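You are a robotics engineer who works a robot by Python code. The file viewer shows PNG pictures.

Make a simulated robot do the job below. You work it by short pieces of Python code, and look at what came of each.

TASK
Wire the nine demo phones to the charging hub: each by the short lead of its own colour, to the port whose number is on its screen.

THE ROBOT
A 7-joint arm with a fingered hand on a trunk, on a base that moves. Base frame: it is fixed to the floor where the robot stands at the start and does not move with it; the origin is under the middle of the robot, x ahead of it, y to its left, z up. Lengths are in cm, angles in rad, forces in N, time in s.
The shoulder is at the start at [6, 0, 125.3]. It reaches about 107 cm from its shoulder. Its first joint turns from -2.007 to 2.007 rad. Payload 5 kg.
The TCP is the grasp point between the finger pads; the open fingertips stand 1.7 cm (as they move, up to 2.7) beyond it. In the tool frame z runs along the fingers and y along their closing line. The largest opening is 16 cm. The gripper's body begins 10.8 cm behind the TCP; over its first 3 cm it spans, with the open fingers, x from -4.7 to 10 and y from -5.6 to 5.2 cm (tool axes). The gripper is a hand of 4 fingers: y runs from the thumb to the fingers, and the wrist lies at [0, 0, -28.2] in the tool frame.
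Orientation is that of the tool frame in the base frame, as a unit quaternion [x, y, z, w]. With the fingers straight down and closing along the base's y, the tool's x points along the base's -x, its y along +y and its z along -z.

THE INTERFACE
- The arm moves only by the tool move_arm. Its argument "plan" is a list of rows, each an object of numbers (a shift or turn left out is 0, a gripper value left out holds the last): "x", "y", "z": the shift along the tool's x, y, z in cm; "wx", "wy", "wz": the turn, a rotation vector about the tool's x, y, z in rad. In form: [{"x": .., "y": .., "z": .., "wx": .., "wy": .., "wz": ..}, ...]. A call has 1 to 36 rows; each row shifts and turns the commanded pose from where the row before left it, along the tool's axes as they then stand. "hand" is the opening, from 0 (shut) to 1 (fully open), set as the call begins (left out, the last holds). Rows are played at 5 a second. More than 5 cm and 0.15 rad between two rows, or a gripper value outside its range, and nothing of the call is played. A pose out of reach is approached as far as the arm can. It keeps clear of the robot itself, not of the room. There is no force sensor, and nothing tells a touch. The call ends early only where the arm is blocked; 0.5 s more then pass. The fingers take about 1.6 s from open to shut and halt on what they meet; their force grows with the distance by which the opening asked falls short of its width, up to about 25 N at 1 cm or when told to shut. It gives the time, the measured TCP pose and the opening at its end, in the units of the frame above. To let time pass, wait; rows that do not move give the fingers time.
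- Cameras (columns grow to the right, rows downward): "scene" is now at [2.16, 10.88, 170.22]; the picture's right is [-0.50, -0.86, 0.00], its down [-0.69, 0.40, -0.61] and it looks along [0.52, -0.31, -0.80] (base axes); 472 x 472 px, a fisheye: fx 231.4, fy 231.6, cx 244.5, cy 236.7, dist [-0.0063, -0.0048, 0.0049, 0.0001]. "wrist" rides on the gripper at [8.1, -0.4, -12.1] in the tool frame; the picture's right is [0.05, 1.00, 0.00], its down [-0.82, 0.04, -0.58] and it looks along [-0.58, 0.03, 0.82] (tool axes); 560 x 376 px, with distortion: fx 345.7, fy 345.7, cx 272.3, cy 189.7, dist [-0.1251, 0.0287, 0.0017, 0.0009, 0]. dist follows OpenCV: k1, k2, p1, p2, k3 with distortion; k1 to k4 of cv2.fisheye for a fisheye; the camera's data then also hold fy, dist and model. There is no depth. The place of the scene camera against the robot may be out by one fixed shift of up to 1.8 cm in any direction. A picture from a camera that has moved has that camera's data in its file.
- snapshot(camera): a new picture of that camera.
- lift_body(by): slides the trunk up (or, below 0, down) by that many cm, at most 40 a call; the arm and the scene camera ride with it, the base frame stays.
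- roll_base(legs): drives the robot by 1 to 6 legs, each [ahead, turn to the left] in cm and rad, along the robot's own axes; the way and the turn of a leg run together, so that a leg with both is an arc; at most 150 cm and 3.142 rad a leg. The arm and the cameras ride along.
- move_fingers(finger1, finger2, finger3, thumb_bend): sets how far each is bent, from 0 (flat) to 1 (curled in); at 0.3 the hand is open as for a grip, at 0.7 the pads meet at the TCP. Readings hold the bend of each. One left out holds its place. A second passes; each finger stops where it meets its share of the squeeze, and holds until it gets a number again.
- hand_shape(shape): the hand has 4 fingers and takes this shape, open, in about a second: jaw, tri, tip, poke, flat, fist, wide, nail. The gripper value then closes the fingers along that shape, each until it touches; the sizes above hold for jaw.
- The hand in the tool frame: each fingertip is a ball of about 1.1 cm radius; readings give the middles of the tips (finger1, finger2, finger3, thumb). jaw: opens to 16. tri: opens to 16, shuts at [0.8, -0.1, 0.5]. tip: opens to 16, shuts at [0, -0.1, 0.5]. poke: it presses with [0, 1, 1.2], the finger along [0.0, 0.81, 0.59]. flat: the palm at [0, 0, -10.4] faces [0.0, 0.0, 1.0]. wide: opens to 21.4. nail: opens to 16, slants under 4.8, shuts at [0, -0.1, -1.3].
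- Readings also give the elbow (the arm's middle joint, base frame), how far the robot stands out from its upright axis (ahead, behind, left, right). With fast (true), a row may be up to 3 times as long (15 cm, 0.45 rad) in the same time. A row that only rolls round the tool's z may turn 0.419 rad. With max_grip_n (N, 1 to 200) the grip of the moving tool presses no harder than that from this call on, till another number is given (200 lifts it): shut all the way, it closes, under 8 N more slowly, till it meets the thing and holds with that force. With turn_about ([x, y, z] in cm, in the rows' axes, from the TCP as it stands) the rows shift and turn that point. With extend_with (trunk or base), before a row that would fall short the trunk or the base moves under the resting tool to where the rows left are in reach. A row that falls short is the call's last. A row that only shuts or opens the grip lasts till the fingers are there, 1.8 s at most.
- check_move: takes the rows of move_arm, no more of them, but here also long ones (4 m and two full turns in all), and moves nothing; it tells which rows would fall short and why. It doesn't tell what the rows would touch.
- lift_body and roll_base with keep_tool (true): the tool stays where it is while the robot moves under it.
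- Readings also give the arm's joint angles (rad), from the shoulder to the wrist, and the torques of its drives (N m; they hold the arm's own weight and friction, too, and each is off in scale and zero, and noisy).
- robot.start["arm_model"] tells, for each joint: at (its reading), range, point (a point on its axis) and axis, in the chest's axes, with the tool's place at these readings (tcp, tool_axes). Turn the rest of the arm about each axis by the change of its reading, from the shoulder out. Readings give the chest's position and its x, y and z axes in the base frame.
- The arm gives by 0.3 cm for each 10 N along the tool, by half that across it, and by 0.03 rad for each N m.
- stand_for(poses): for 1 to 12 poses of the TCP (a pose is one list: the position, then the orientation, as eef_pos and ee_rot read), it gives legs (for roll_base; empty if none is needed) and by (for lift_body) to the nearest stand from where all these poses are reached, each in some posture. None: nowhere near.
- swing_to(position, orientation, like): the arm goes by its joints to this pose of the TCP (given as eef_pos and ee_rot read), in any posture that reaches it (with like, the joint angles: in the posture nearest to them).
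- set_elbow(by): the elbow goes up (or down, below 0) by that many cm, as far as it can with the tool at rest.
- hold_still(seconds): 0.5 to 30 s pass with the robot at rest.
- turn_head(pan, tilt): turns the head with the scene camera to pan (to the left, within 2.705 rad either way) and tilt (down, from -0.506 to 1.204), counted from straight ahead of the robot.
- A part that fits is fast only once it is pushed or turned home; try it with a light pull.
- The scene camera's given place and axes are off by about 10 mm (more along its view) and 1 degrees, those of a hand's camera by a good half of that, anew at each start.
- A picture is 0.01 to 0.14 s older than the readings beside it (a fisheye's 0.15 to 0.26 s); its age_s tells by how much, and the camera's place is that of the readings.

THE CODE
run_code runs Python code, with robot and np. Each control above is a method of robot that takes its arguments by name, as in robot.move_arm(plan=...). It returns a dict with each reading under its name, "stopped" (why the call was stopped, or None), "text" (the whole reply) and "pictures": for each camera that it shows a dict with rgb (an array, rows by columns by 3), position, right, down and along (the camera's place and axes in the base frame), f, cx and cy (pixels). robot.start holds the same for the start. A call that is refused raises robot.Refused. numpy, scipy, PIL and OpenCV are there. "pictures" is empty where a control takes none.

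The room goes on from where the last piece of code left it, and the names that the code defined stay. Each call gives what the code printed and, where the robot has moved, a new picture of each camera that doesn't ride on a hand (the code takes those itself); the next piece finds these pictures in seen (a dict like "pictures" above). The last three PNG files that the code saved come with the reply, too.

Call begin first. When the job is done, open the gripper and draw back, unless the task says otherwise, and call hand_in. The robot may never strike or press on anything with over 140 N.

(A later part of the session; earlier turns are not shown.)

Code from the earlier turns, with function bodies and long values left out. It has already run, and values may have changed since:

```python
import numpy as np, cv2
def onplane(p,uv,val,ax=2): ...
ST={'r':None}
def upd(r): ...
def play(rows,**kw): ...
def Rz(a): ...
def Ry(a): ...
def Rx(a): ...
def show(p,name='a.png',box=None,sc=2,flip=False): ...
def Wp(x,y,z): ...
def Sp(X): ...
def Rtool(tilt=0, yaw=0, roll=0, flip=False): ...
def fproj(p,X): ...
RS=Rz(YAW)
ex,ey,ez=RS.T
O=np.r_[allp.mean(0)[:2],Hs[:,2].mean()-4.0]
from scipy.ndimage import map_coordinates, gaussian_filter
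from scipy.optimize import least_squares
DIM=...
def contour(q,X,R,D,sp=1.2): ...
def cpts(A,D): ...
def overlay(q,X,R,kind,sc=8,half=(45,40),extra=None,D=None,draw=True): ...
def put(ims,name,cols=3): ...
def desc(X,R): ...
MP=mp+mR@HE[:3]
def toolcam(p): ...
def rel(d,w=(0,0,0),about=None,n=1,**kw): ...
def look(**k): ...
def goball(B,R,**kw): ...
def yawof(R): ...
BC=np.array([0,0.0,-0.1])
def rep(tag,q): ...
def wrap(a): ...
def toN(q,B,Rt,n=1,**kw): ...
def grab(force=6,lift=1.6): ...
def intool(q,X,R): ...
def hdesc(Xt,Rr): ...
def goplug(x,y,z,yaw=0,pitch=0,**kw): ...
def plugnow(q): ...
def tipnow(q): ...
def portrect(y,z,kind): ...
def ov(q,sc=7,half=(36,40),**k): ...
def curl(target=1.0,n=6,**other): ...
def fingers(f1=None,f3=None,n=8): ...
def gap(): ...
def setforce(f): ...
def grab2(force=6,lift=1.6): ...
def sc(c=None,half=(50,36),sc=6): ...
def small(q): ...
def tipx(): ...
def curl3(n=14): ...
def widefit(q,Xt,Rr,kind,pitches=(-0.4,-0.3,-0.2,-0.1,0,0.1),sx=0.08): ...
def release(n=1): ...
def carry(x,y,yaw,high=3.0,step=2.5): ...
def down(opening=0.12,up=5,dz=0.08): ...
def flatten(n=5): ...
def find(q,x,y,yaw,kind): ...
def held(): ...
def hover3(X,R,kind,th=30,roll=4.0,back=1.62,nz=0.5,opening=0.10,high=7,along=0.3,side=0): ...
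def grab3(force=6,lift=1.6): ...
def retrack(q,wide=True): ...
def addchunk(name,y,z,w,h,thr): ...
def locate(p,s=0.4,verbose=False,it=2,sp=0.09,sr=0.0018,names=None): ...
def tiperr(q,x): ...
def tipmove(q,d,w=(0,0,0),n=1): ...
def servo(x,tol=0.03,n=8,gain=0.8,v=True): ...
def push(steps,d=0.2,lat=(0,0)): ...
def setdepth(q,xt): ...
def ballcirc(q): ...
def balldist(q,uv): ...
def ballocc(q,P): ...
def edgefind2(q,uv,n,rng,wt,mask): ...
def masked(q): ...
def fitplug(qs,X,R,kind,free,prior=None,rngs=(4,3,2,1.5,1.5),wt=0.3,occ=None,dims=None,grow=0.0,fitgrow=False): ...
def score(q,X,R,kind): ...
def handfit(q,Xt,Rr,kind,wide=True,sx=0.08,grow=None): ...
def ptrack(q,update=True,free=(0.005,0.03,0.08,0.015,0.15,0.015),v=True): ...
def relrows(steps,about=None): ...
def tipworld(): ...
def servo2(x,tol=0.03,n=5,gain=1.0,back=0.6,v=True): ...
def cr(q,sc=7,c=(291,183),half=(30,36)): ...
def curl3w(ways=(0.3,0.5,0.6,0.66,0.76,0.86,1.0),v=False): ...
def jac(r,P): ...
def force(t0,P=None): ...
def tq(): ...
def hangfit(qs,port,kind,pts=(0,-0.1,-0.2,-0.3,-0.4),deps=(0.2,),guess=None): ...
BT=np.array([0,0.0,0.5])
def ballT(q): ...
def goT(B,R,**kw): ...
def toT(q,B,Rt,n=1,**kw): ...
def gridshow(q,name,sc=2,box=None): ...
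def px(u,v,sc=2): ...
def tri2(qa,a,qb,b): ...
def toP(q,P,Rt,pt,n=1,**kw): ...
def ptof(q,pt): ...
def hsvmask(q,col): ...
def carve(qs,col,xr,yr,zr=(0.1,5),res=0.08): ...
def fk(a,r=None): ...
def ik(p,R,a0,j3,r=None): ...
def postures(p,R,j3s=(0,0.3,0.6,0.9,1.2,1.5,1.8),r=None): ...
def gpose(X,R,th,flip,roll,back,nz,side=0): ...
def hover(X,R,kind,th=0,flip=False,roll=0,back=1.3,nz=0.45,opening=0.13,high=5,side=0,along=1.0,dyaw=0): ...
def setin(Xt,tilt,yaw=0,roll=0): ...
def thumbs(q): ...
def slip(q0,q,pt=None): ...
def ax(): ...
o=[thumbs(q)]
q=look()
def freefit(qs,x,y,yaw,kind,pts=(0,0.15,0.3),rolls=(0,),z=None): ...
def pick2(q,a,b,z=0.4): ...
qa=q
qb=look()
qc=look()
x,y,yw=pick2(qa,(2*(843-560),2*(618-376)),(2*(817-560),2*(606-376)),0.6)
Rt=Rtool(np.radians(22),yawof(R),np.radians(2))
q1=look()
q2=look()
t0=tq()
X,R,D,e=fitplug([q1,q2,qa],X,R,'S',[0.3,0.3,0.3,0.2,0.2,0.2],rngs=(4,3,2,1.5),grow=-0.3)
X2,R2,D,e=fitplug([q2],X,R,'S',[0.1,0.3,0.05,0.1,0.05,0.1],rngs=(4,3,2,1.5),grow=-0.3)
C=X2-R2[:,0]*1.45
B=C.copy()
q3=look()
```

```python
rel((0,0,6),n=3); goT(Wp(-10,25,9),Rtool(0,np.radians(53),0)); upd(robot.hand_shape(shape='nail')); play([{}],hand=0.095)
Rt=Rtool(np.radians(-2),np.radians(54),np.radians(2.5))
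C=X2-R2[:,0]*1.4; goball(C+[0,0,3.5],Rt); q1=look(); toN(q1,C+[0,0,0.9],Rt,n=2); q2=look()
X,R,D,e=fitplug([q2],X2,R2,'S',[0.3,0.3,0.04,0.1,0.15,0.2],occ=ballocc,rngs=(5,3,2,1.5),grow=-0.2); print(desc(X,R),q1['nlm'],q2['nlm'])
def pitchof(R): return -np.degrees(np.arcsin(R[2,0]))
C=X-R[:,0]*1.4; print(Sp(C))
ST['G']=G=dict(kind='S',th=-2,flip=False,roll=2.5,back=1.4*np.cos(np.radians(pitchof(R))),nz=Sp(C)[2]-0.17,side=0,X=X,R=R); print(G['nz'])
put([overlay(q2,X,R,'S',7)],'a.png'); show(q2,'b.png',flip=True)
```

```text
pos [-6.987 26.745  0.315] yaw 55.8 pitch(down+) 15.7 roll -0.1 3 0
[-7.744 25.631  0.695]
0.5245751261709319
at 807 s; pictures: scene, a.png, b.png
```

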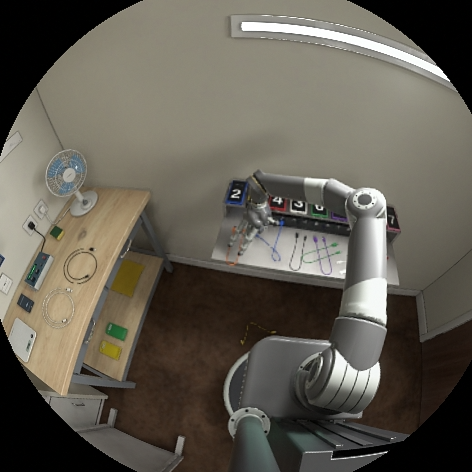

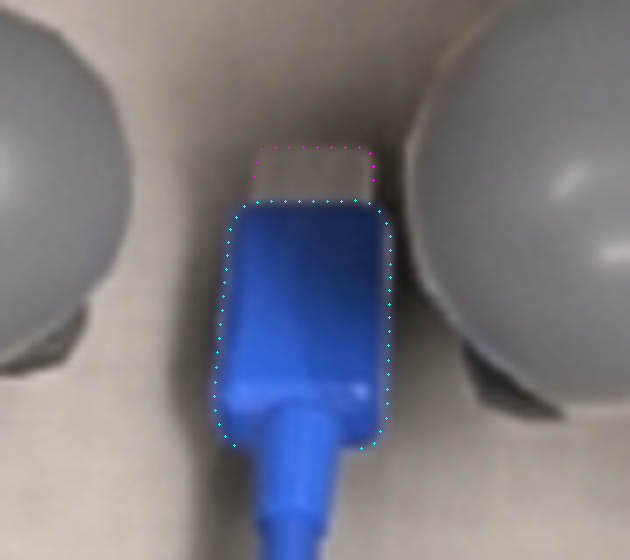

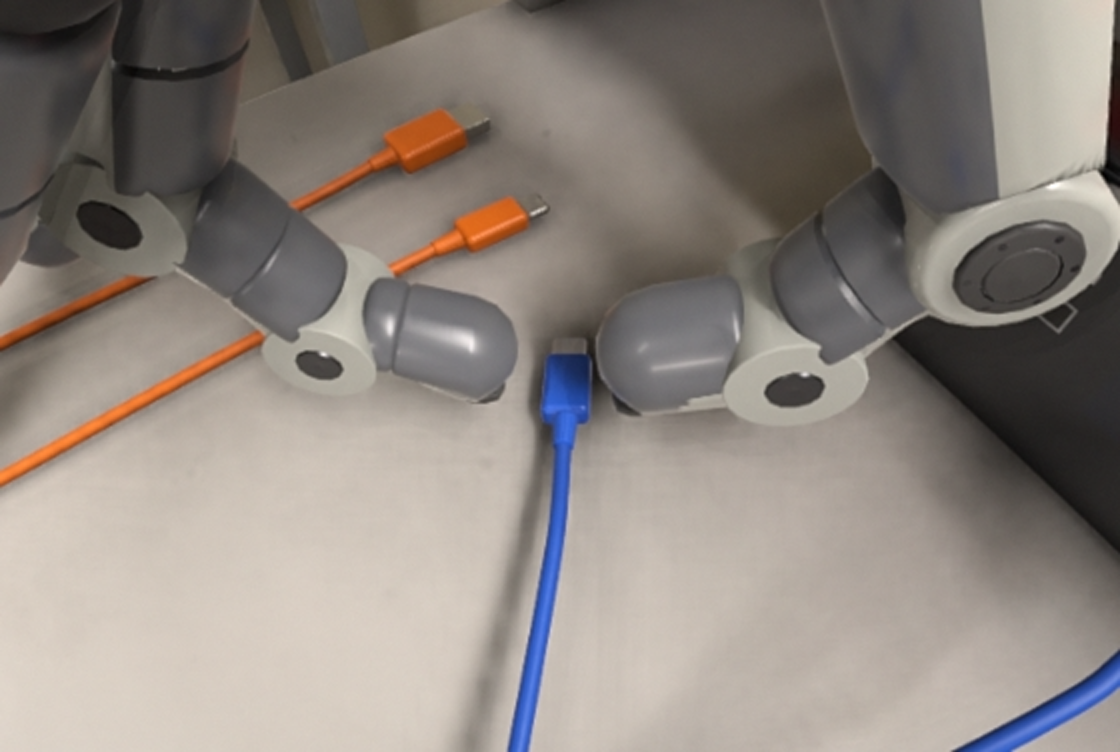

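```python
grab(6); print(held()); rel((0,0,1.5),n=2)
q0=G['q'][0]; Xt,Rr=intool(q0,X,R); print(hdesc(Xt,Rr)); setin([Xt[0],-0.05,Xt[2]],13,0,-4); q=look(); retrack(q); o=[ov(q)]
for f in (10,14,18):
    setforce(f); upd(robot.hold_still(seconds=0.5)); print(f,ST['r']['gripper_width'],ST['r']['fingertips'])
flatten(4); q=look(); retrack(q); o.append(ov(q)); put(o,'a.png')
```

```text
down lm 0 N [-7.841 25.83   0.68 ] tq [-28.3, 10.47, -3.37, 0.21, 0.14, -0.15] f2 [1.82, -1.23] th [-2.07, -1.39] idle [12.45, -1.53] [12.37, -1.54] w 1.51
shut lm 0 N [-7.838 25.8    0.713] tq [-27.6, 10.25, -3.71, 0.29, 0.18, -0.19] f2 [1.1, -1.2] th [-1.61, -1.41] idle [11.54, -0.65] [11.46, -0.71] w 0.28
lift lm 1 N [-7.796 25.628  2.302] tq [-27.29, 10.13, -4.18, 0.34, 0.27, -0.21] f2 [1.12, -1.04] th [-1.49, -1.27] idle [9.8, 0.39] [9.53, 0.38] w 0.14
False
in tool [-1.249 -0.2    0.219] tilt 14.0 yaw -0.3 roll -2.9
  retrack in tool [-1.224 -0.024  0.314] tilt 23.6 yaw 2.0 roll -1.5 tip shift [-0.015  0.067 -0.226] 4.86
10 0.18 [[3.07, 9.49, 0.53], [-0.02, 1.12, -1.04], [-2.97, 9.42, 0.4], [-0.06, -1.49, -1.27]]
14 0.04 [[3.07, 9.49, 0.53], [0.0, 1.13, -1.25], [-2.97, 9.42, 0.4], [-0.06, -1.49, -1.27]]
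18 0.01 [[2.97, 9.51, 0.56], [0.06, 1.05, -1.05], [-2.97, 9.42, 0.4], [-0.02, -1.45, -1.17]]
  retrack in tool [-1.216 -0.054  0.34 ] tilt 23.5 yaw 1.8 roll 3.9 tip shift [ 0.002 -0.032 -0.028] 4.41
at 816 s; pictures: scene, c.png, b.png, a.png
```

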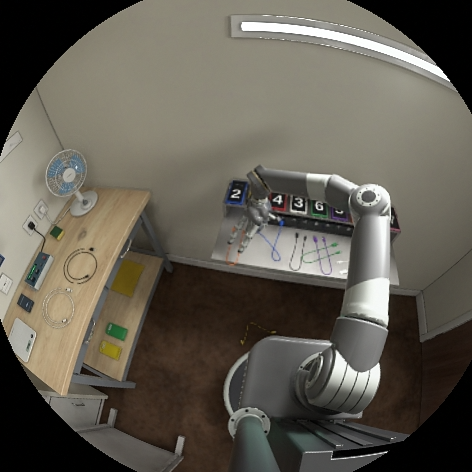

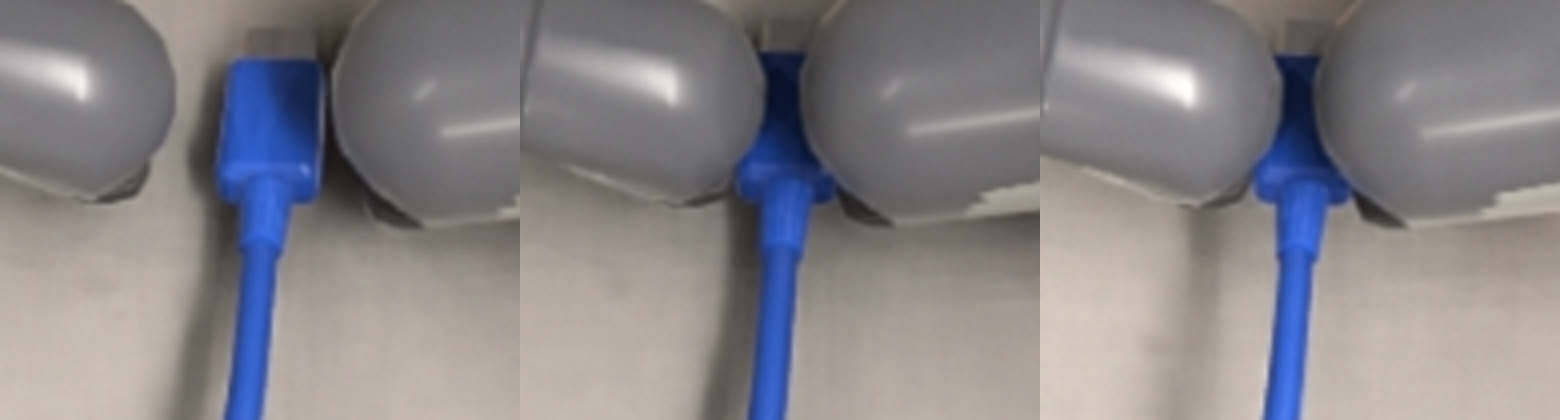

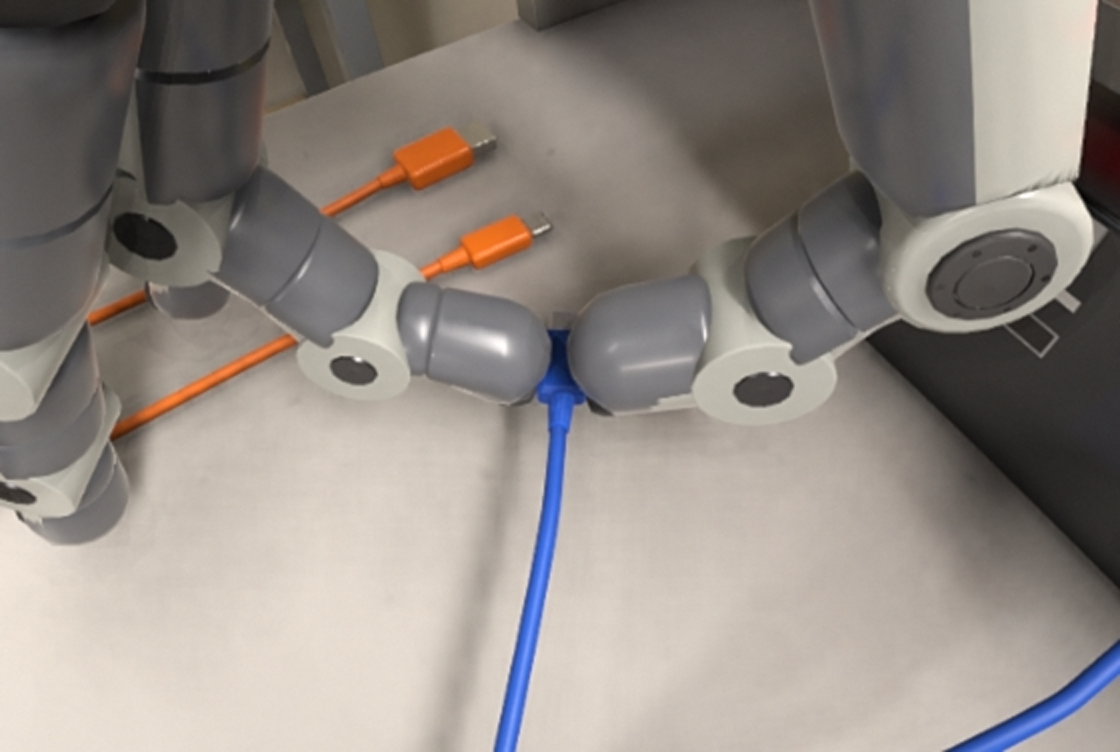

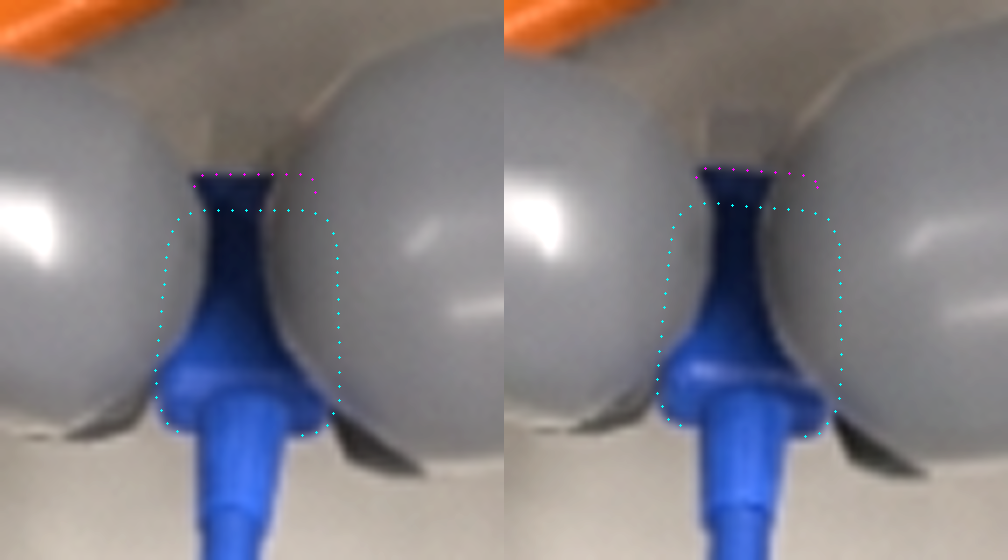

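```python
open('lib13.py','w').write('''
COL={'name':'blue'}
def collike(q):
    n=COL['name']
    if ('cl',n) in q: return q[('cl',n)]
    im=q['rgb'].astype(np.float32); h=cv2.cvtColor(im/255,cv2.COLOR_RGB2HSV); H,S,V=h[...,0],h[...,1],h[...,2]
    if n=='black': L=np.clip((0.42-V)/0.15,0,1)
    elif n=='white': L=np.clip((V-0.5)/0.4,0,1)
    else:
        h0,s0={'blue':(222,.45),'orange':(24,.55),'yellow':(52,.5),'green':(136,.35),'purple':(272,.4),'red':(356,.5),'pink':(335,.22)}[n]
        L=np.clip(1.5-abs((H-h0+180)%360-180)/18,0,1)*np.clip((S-s0*0.6)/(s0*0.6),0,1)
    q[('cl',n)]=L; return L
def regscore(q,X,R,kind):
    D=DIM[kind]; A=contour(q,X,R,dict(D,l=0.001,w=0.2,h=0.1,rm=0.01),1.0); A=A[A[:,0]==0]; uv=fproj(q,X+cpts(A,D)@R.T); n=A[:,4:6]; L=collike(q)
    tot=0; cnt=0
    for s,sg in((-1.2,1),(-2.5,1),(1.2,-1),(2.5,-1),(4,-1)):
        p=uv+s*n; ok=(balldist(q,p)>0.8) if masked(q) else np.ones(len(p),bool)
        v=map_coordinates(L,[p[:,1],p[:,0]],order=1,mode='nearest')
        tot+=((v if sg>0 else 1-v)*ok).sum(); cnt+=ok.sum()
    return tot/(cnt+1e-9)
_score=score
def score(q,X,R,kind):
    s=_score(q,X,R,kind)
    if COL['name'] in('black','white'): return s
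    return s*regscore(q,X,R,kind)**3
def infit(q,tilts=None,rolls=None,backs=(0,),v=True,sx=0.03):
    """multi-start fit of the held plug, turning it about the pinch"""
    G=ST['G']; best=None; k=G['kind']; c=BC if ST['r']['fingertips'][1][2]<-0.5 else BT
    for dt in (tilts or (0,-5,5)):
        for dr in (rolls or (0,-6,6)):
            for db in backs:
                R2=G['Rr']@Ry(np.radians(dt))@Rx(np.radians(dr)); X2=c+R2@G['Rr'].T@(G['Xt']-c)+R2[:,0]*db
                r=handfit(q,X2,R2,k,wide=False,sx=sx)
                if best is None or r[4]>best[4]: best=r
    best=handfit(q,best[0],best[1],k,wide=False,sx=0.02)
    G['Xt'],G['Rr']=best[0],best[1]
    if v: print('  infit',hdesc(best[0],best[1]),round(best[4],2),'reg',round(regscore(q,best[2],best[3],k),2))
'''); exec(open('lib13.py').read())
setin([-1.45,-0.05,0.1],10,0,5); infit(q,backs=(0,0.1)); put([ov(q)],'a.png')
```

```text
infit in tool [-1.518 -0.093  0.284] tilt 10.3 yaw -0.2 roll 4.8 4.1 reg 0.97
at 816 s; pictures: a.png
```

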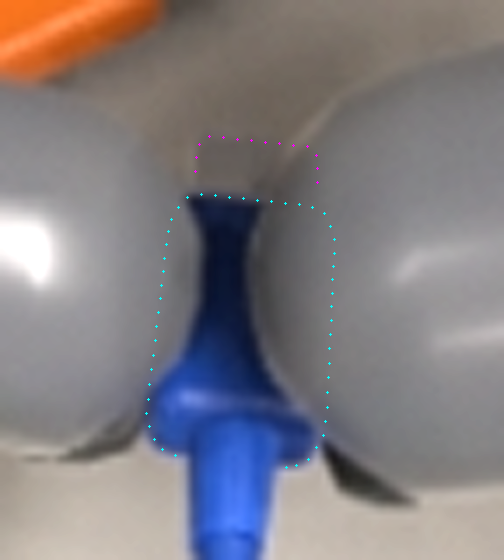

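```python
G['port']=(37.6,10.775); setin(G['Xt'],10.3,0,7)
goplug(-9,31,8,30,step=2.5); goplug(-8,37.6,10.775,0,step=2.5); q=look(); infit(q,tilts=(0,),rolls=(0,4)); o=[ov(q,7,(30,45)),cr(q,7,(280,192),(30,45))]
goplug(-2.0,37.6,10.775); q=look(); o.append(cr(q,7,(280,198),(30,45)))
put(o,'a.png')
```

```text
infit in tool [-1.525 -0.057  0.25 ] tilt 9.2 yaw 1.0 roll 6.0 4.82 reg 0.96
at 819 s; pictures: scene, a.png
```

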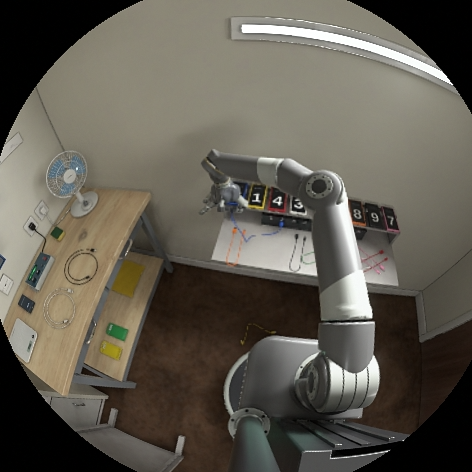

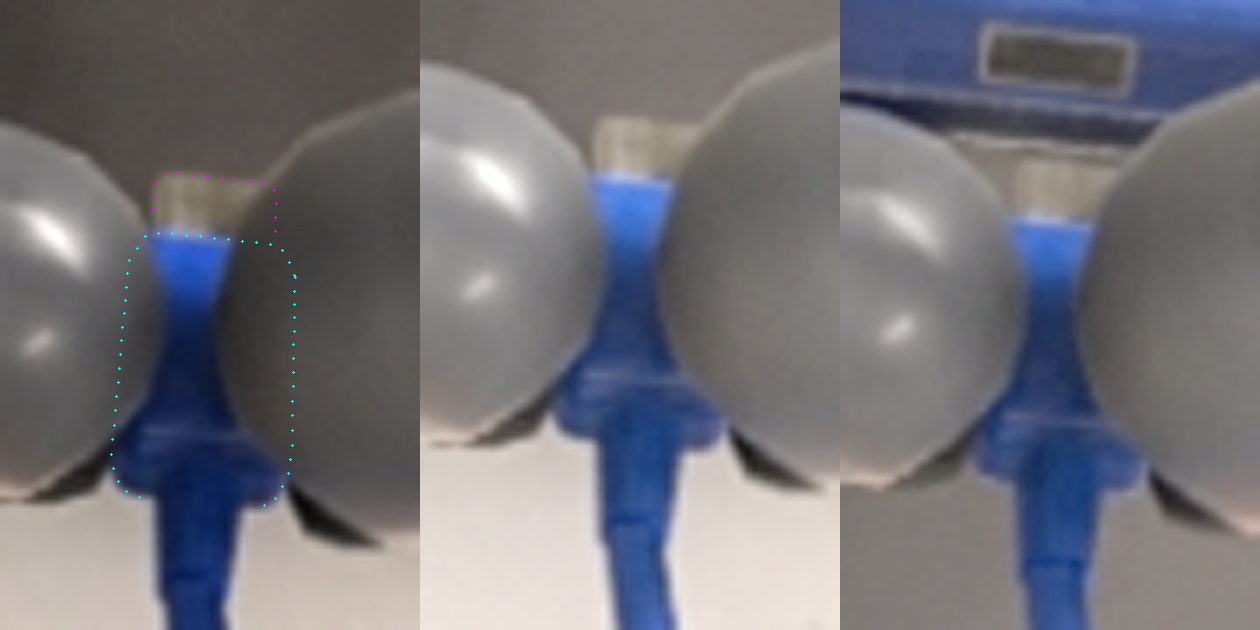

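```python
q=servo2(-0.3,tol=0.03,n=4); t0=tq(); q0=q; o=[cr(q,7,(280,198),(26,42))]
for i in range(7):
    rel((0.12,0,0)); q=look(); F=force(t0); s=slip(q0,q); print('tip',Sp(tipnow(q)[0]),'F',F.round(1),'slip',s.round(2)); o.append(cr(q,7,(280,198),(26,42)))
    if abs(s[1])>1.2 or F[0]>9: break
put(o,'a.png',cols=4)
```

```text
servo 0 lm 4 tip [-1.11  37.417 10.72 ] rot [-0.  -0.3  0.1]
  servo 1 lm 5 tip [-0.266 37.632 10.788] rot [-0.  0.  0.]
  servo 2 lm 3 tip [-0.396 37.733 10.748] rot [ 0.1 -0.   0. ]
  servo 3 lm 5 tip [-0.174 37.66  10.838] rot [-0.  -0.1  0. ]
  servo 4 lm 6 tip [-0.294 37.477 10.82 ] rot [-0.  -0.1  0.1]
tip [-0.212 37.553 10.678] F [ 0.2 -0.5  0.3] slip [ 0.02 -0.01  1.  ]
tip [-0.103 37.557 10.721] F [-0.2 -0.2 -0.3] slip [0.03 0.01 1.  ]
tip [-0.011 37.508 10.707] F [ 0.6 -0.3 -0.7] slip [0.05 0.   1.  ]
tip [ 0.054 37.536 10.716] F [ 1.9  0.3 -0.8] slip [-0.03 -0.06  1.  ]
tip [ 0.143 37.59  10.691] F [ 2.4 -1.1  0.1] slip [ 0.04 -0.05  1.  ]
tip [ 0.198 37.605 10.703] F [ 5.3  0.3 -0.3] slip [ 0.   -0.17  0.99]
tip [ 0.207 37.608 10.702] F [ 7.1  0.7 -0.8] slip [-0.   -0.17  0.99]
at 828 s; pictures: scene, a.png
```

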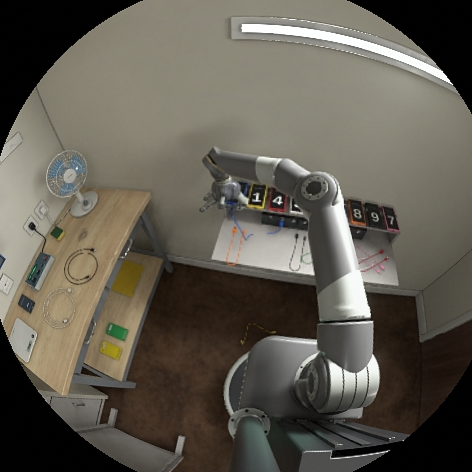

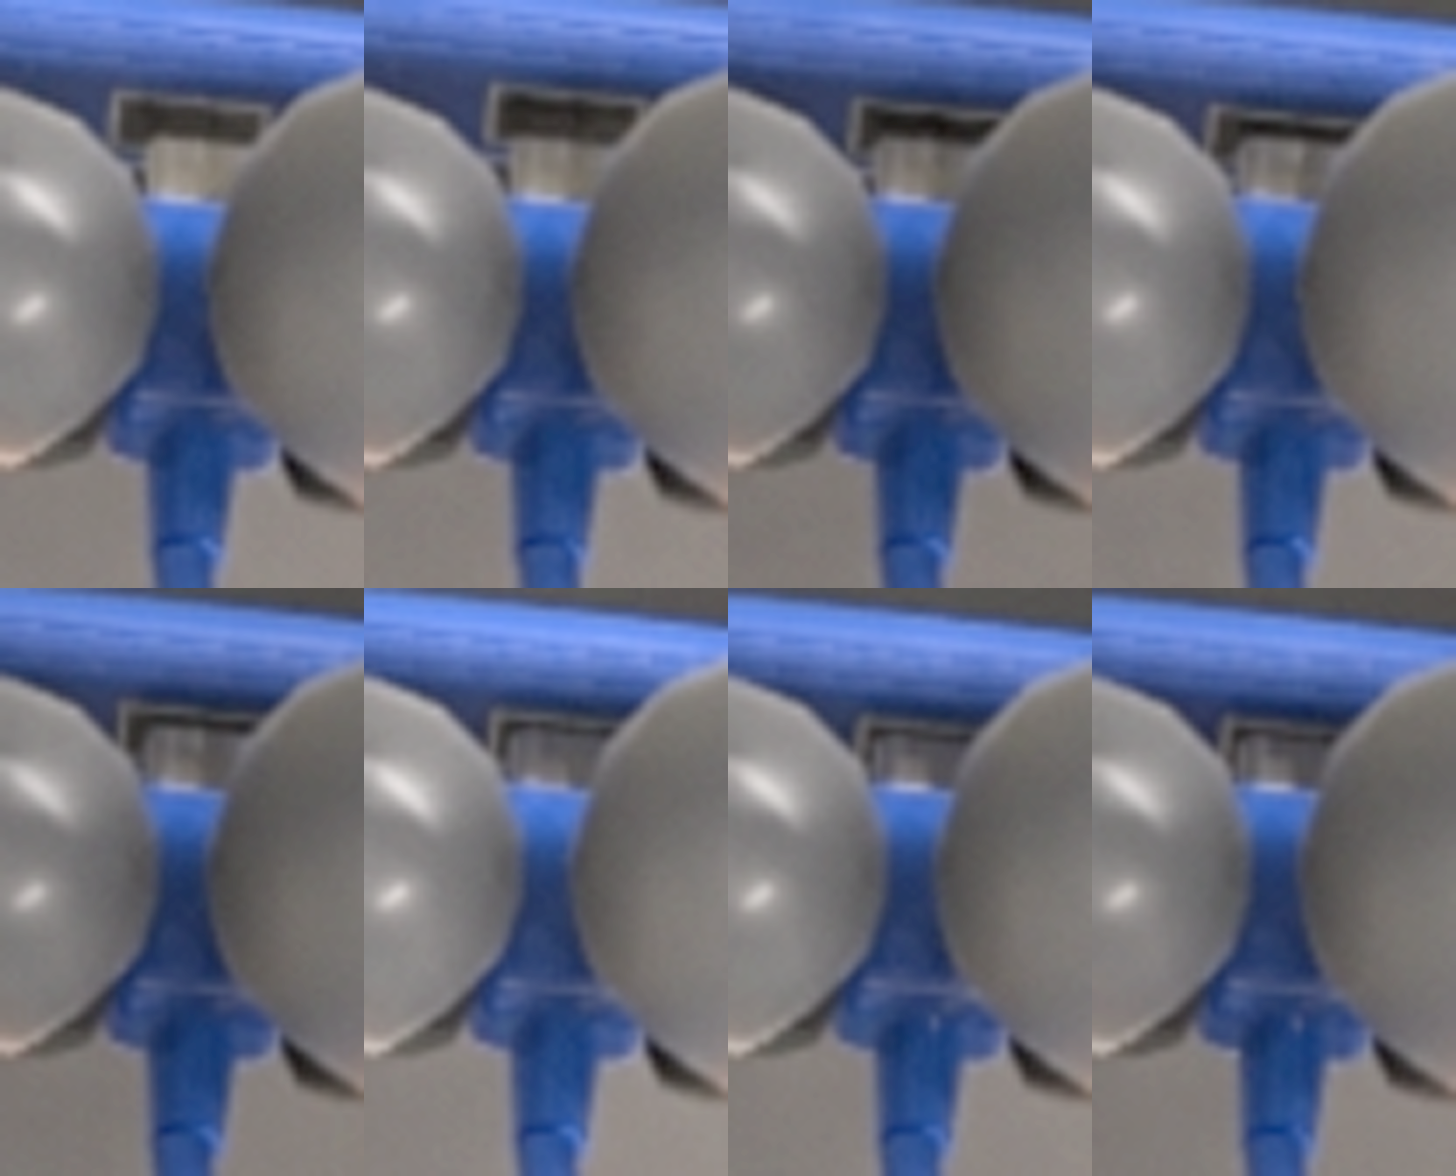

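```python
o=[]
for i in range(8):
    rel((0.12,0,0)); q=look(); F=force(t0); s=slip(q0,q); print('tip',Sp(tipnow(q)[0]),'F',F.round(1),'slip',s.round(2)); o.append(cr(q,7,(280,198),(26,42)))
    if abs(s[1])>1.2 or F[0]>16: break
put(o,'a.png',cols=4)
```

```text
tip [ 0.29  37.63  10.704] F [ 8.2  1.  -0.4] slip [-0.06 -0.22  0.99]
tip [ 0.583 37.637 10.738] F [ 5.1  0.4 -0.7] slip [-0.06 -4.51  0.97]
at 829 s; pictures: scene, a.png
```

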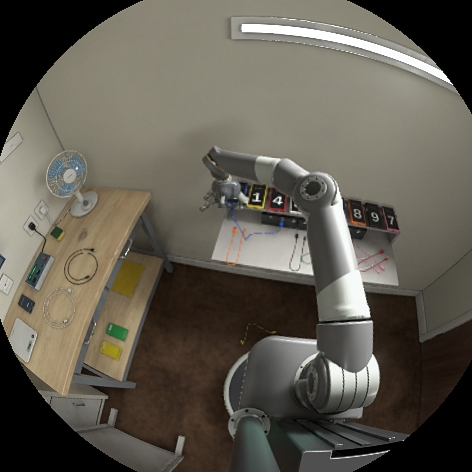

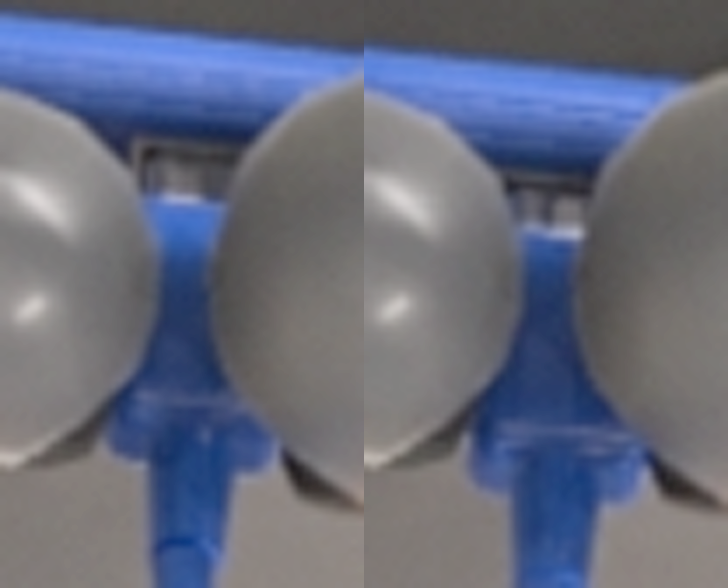

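```python
o=[]; q0=q
for i in range(5):
    rel((-0.11,0,0)); q=look(); F=force(t0); s=slip(q0,q); print('tip',Sp(tipnow(q)[0]),'F',F.round(1),'slip',s.round(2)); o.append(cr(q,7,(280,198),(26,42)))
    if Sp(tipnow(q)[0])[0]<0.47 or F[0]<-3: break
put(o,'a.png',cols=5)
```

```text
tip [ 0.641 37.626 10.712] F [ 0.8 -2.   0.7] slip [ 0.34 -1.09  0.98]
tip [ 0.615 37.612 10.731] F [-1.6 -1.8  0.5] slip [ 0.43 -1.07  0.98]
tip [ 0.614 37.611 10.728] F [-2.3 -1.4 -0.4] slip [ 0.4  -1.07  0.98]
tip [ 0.268 37.597 10.698] F [ 0.2 -0.4  0.1] slip [ 0.35 -1.12  0.97]
at 831 s; pictures: scene, a.png
```

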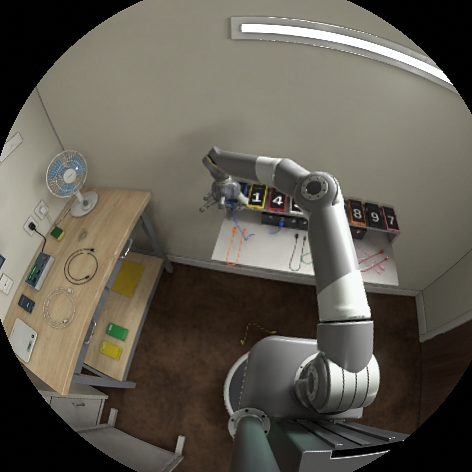

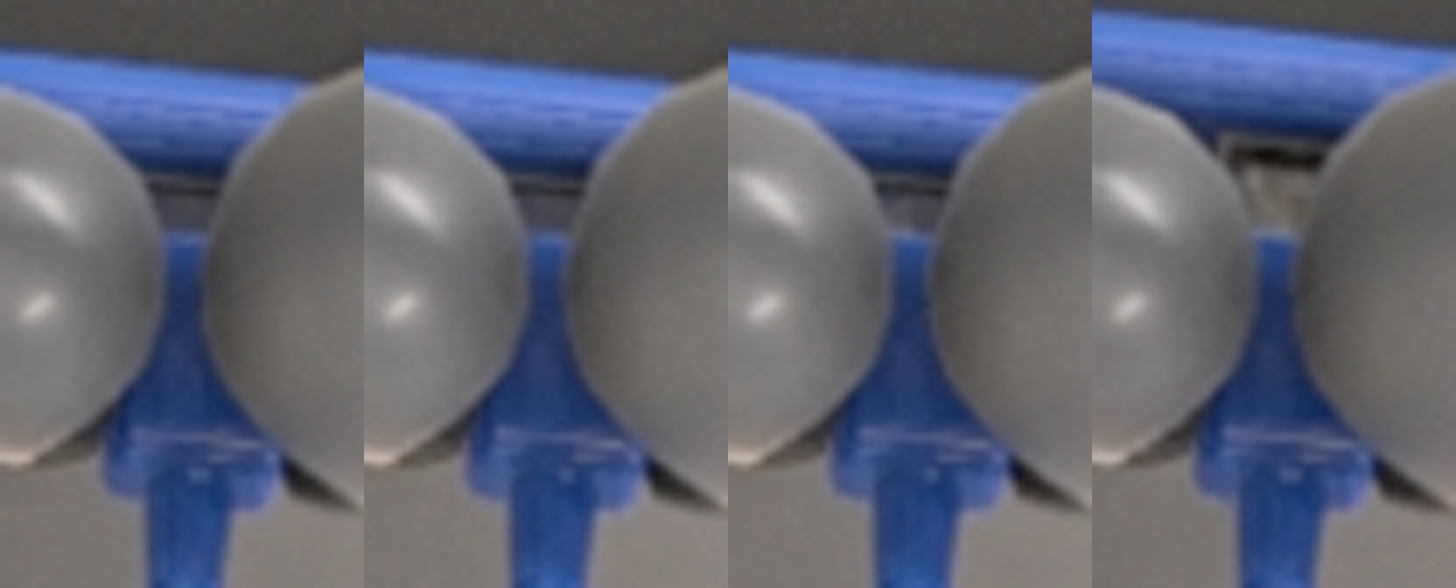

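```python
o=[]; q0=q; t0=tq()
for i in range(10):
    rel((0.11,0,0)); q=look(); F=force(t0); s=slip(q0,q); print('tip',Sp(tipnow(q)[0]),'F',F.round(1),'slip',s.round(2)); o.append(cr(q,6,(280,198),(26,42)))
    if abs(s[1])>1.2 or Sp(tipnow(q)[0])[0]>0.68: break
put(o,'a.png',cols=5)
```

```text
tip [ 0.382 37.585 10.7  ] F [1.6 0.4 0.1] slip [-0.04 -0.05  0.99]
tip [ 0.464 37.571 10.738] F [4.1 0.1 0.6] slip [-0.01 -0.1   0.97]
tip [ 0.492 37.581 10.714] F [ 4.8 -0.5  0.2] slip [ 0.06 -0.07  0.98]
tip [ 0.548 37.597 10.7  ] F [6.5 0.1 0.1] slip [ 0.01 -0.11  0.96]
tip [ 0.558 37.6   10.702] F [ 7.5  0.3 -0.4] slip [ 0.01 -0.12  0.96]
tip [ 0.625 37.603 10.721] F [ 8.9  0.9 -0.3] slip [-0.03 -0.17  0.96]
tip [ 0.946 37.615 10.736] F [ 4.4 -0.8  0. ] slip [ 0.47 -6.06  0.91]
at 835 s; pictures: scene, a.png
```

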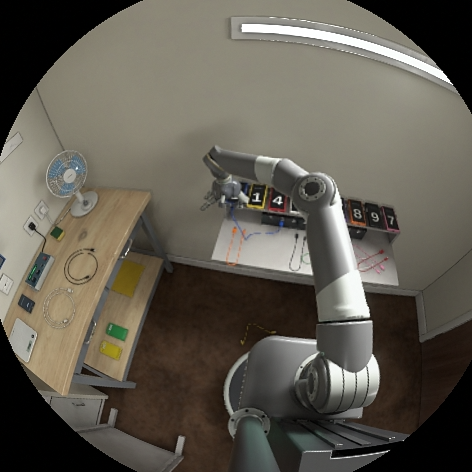

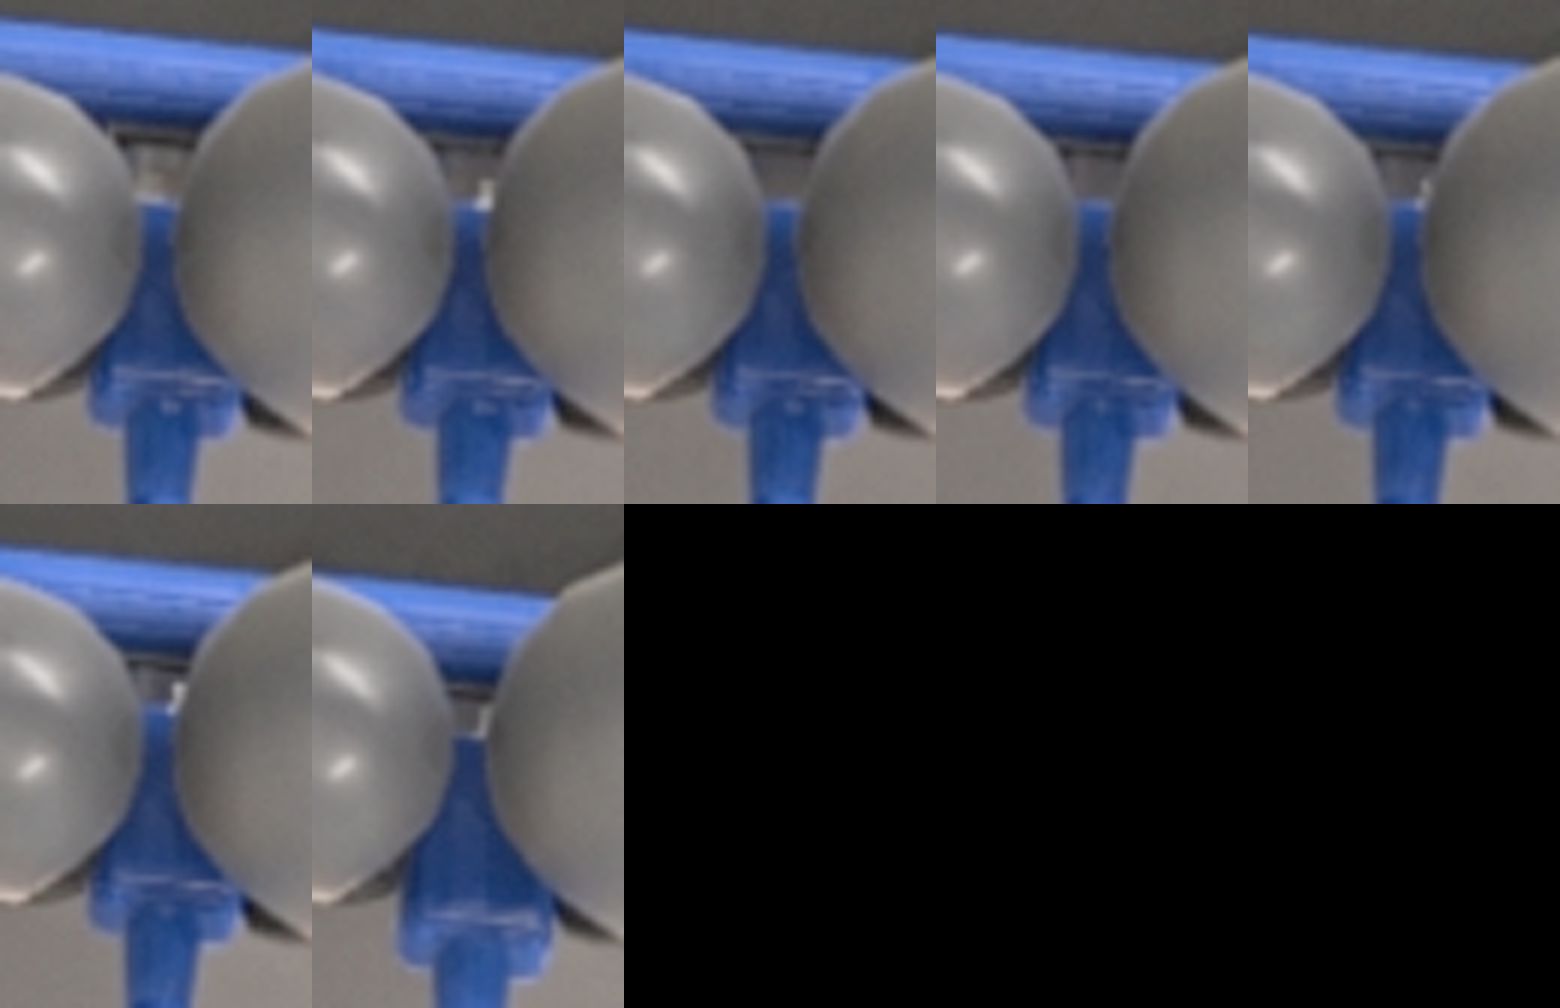

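```python
rel((-0.1,0,0)); print(force(t0).round(1)); play([{}],hand=0.11,max_grip_n=200); q1=look()
rel((-0.3,0,2.5),n=2); q2=look()
X,R=hangfit([q1,q2],(37.6,10.775),'S',pts=(0,-0.1,-0.2,-0.35),deps=(0.25,))
put([overlay(k,X,R,'S',7,(36,45),extra=[portrect(37.6,10.775,'S')]) for k in (q1,q2)],'a.png'); show(q2,'b.png',flip=True)
```

```text
[ 3.3 -0.9  0.1]
hang pos [-0.208 37.534 10.51 ] yaw 5.1 pitch(down+) -1.3 roll 0.7 tip [ 0.509 37.598 10.527] 5.92
at 838 s; pictures: scene, a.png, b.png
```

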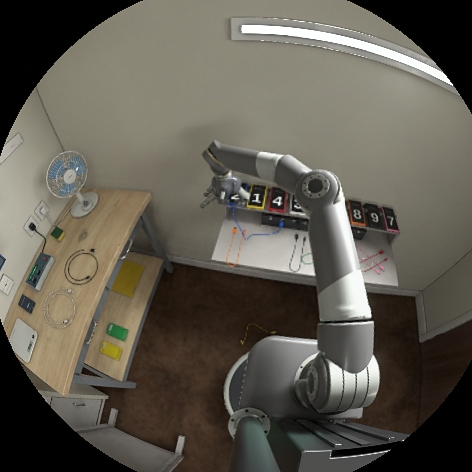

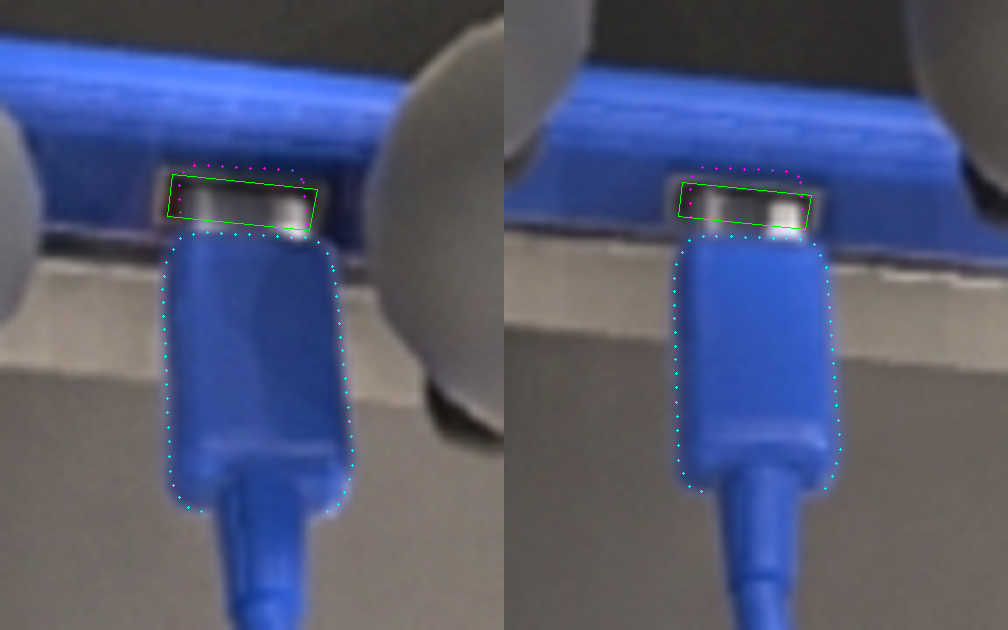

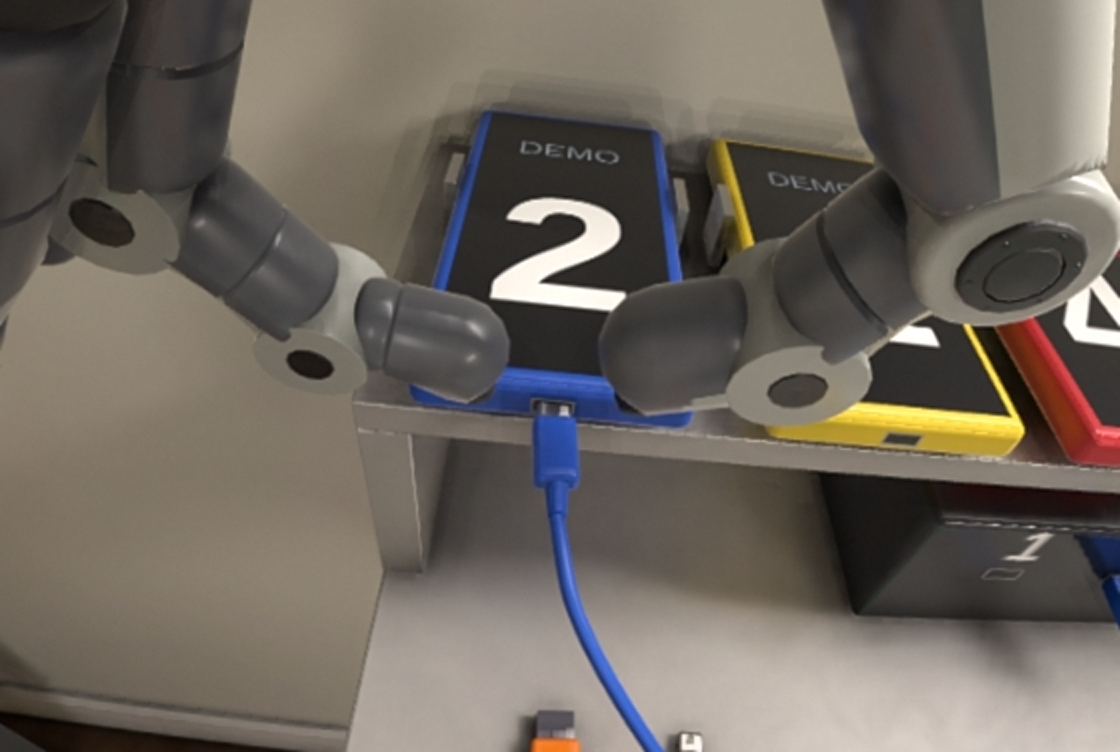

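```python
open('lib13.py','a').write('''
def hangfit(qs,port,kind,pts=(0,-0.15,-0.3,-0.45),dep=0.25,guess=None,sd=0.12,v=True):
    """plug hanging in a port: depth, yaw, pitch, roll about a point in the mouth"""
    D=DIM[kind]; l=D['l']
    def un(x):
        R=RS@Rz(x[1])@Ry(x[2])@Rx(x[3]); return Wp(0.1,port[0]+x[4],port[1]+x[5])+R[:,0]*(x[0]-0.1-l),R
    best=None
    for x0 in ([guess] if guess is not None else [np.array([dep,0,pt,0,0,0.]) for pt in pts]):
        x=x0.copy()
        for rng in (5,3,2,1.5):
            X,R=un(x); ob=[]
            for q in qs:
                A=contour(q,X,R,D,1.0); A=A[A[:,0]==0]; M=cpts(A,D); uv=fproj(q,X+M@R.T); n=A[:,4:6]
                off,w=edgefind2(q,uv,n,rng,0.3 if COL['name'] not in('black','white') else 1.0,False); w=w*(tipdist(q,uv)>2)
                ob.append((q,M,uv+off[:,None]*n,n,w))
            c=max(0.5,rng/3.5)
            def f(x):
                X,R=un(x)
                return np.concatenate([rob((((fproj(q,X+M@R.T)-t)*n).sum(1)-0.2)/c)*w*c/0.5 for q,M,t,n,w in ob]+[np.array([(x[0]-dep)/sd,x[1]/0.15,x[2]/0.6,x[3]/0.08,x[4]/0.04,x[5]/0.025])*3])
            x=least_squares(f,x,x_scale=0.05).x
        X,R=un(x); s=np.mean([score(q,X,R,kind) for q in qs])
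        if best is None or s>best[2]: best=(X,R,s,x)
    X,R,s,x=best; ST['hang']=x
    if v: print('hang depth %.2f'%x[0],desc(X,R),round(s,2))
    return X,R
def tipdist(q,uv):
    c=toolcam(q); ft=q['r']['fingertips']; d=[]
    for t,rad in((ft[1],1.04),(ft[3],1.21)):
        t=np.array([0,t[1]+0.06,t[2]]); d.append(np.linalg.norm(uv-fproj(c,t)[0],axis=-1)-345.7*rad/np.linalg.norm(t-MP))
    return np.min(d,0)
def padapproach(port,kind,th,back,roll=0,opening=None,yaw=0,side=-0.0):
    """from the nails open round the hanging plug to the pads open round it"""
    ST['G']=dict(kind=kind,port=port,back=back); x=ST['hang']
    Rt=Rtool(np.radians(th),np.radians(yaw),np.radians(roll))
    if ST['r']['shape']!='tip':
        goT(Wp(-7,port[0],max(port[1]+5,11)),Rtool(np.radians(min(th,30)),0,0)); upd(robot.hand_shape(shape='tip'))
    opening=opening or (0.16 if kind=='B' else 0.13); play([{}],hand=opening,max_grip_n=200)
    l=DIM[kind]['l']; R=RS@Rz(x[1])@Ry(x[2]); B=Wp(0.1,*port)+R[:,0]*(x[0]-0.1-l-back)
    goT(B-Rt[:,2]*4,Rt); q1=look(); X,R=hangfit([q1],port,kind,guess=x,dep=x[0],sd=0.04); B=X-R[:,0]*back
    toT(q1,B-Rt[:,2]*1.0,Rt,n=3); q2=look(); X,R=hangfit([q2],port,kind,guess=ST['hang'],dep=x[0],sd=0.04); B=X-R[:,0]*back+ey*side
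    toT(q2,B,Rt,n=2); q=look(); d=(B-ballT(q)[0])@RS
    if abs(d).max()>0.13: toT(q,B,Rt); q=look(); d=(B-ballT(q)[0])@RS
    print('pads at',Sp(ballT(q)[0]),'err',d.round(2),'lm',q['nlm'],ST['r']['joint angles'])
    put([overlay(k,X,R,kind,6,(48,42)) for k in (q1,q)],'a.png'); show(q,'b.png',flip=True); ST['G']['B']=B
    return X,R
'''); exec(open('lib13.py').read())
X,R=hangfit([q1,q2],(37.6,10.775),'S',pts=(0,-0.1,-0.2)); put([overlay(k,X,R,'S',7,(36,45)) for k in (q1,q2)],'c.png')
rel((-3,0,1),n=2); upd(robot.set_elbow(by=-6))
X,R=padapproach((37.6,10.775),'S',40,1.55)
```

```text
Traceback (most recent call last):
  File "code144", line 47, in <module>
    X,R=hangfit([q1,q2],(37.6,10.775),'S',pts=(0,-0.1,-0.2)); put([overlay(k,X,R,'S',7,(36,45)) for k in (q1,q2)],'c.png')
        ~~~~~~~^^^^^^^^^^^^^^^^^^^^^^^^^^^^^^^^^^^^^^^^^^^^^
RecursionError: maximum recursion depth exceeded
at 838 s; pictures: none, as the robot has not moved
```

```python
s=open('lib13.py').read().replace('_score=score\n','''def _score(q,X,R,kind):
    D=DIM[kind];A=contour(q,X,R,D);P=X+cpts(A,D)@R.T;uv=fproj(q,P);n=A[:,4:6];im=q['rgb'].astype(float)
    f=lambda p:np.stack([map_coordinates(im[...,c],[p[:,1],p[:,0]],order=1,mode='nearest') for c in range(3)],-1)
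    g=f(uv+0.8*n)-f(uv-0.8*n);lum=g.mean(-1,keepdims=True)
    G=np.sqrt(3*lum[:,0]**2*0.6+4*((g-lum)**2).sum(-1));w=(balldist(q,uv)>1.2)*1. if masked(q) else np.ones(len(uv))
    return float((np.sqrt(G)*w).sum()/(w.sum()+15))
''').replace("COL={'name':'blue'}","COL=globals().get('COL',{'name':'blue'})"); open('lib13.py','w').write(s); exec(s)
X,R=hangfit([q1,q2],(37.6,10.775),'S',pts=(0,-0.1,-0.2)); put([overlay(k,X,R,'S',7,(36,45)) for k in (q1,q2)],'c.png')
rel((-3,0,1),n=2); upd(robot.set_elbow(by=-6))
X,R=padapproach((37.6,10.775),'S',40,1.55)
```

```text
hang depth 0.31 pos [-0.404 37.541 10.751] yaw 4.6 pitch(down+) -2.4 roll -0.2 5.49
hang depth 0.32 pos [-0.394 37.539 10.763] yaw 4.9 pitch(down+) -2.6 roll -0.2 2.41
hang depth 0.32 pos [-0.397 37.541 10.764] yaw 4.5 pitch(down+) -2.9 roll 0.1 1.22
pads at [-1.941 37.399 10.654] err [0.   0.02 0.03] lm 1 [0.103, 1.326, 1.157, 1.655, -2.501, 1.408, -0.194]
at 848 s; pictures: scene, c.png, a.png, b.png
```

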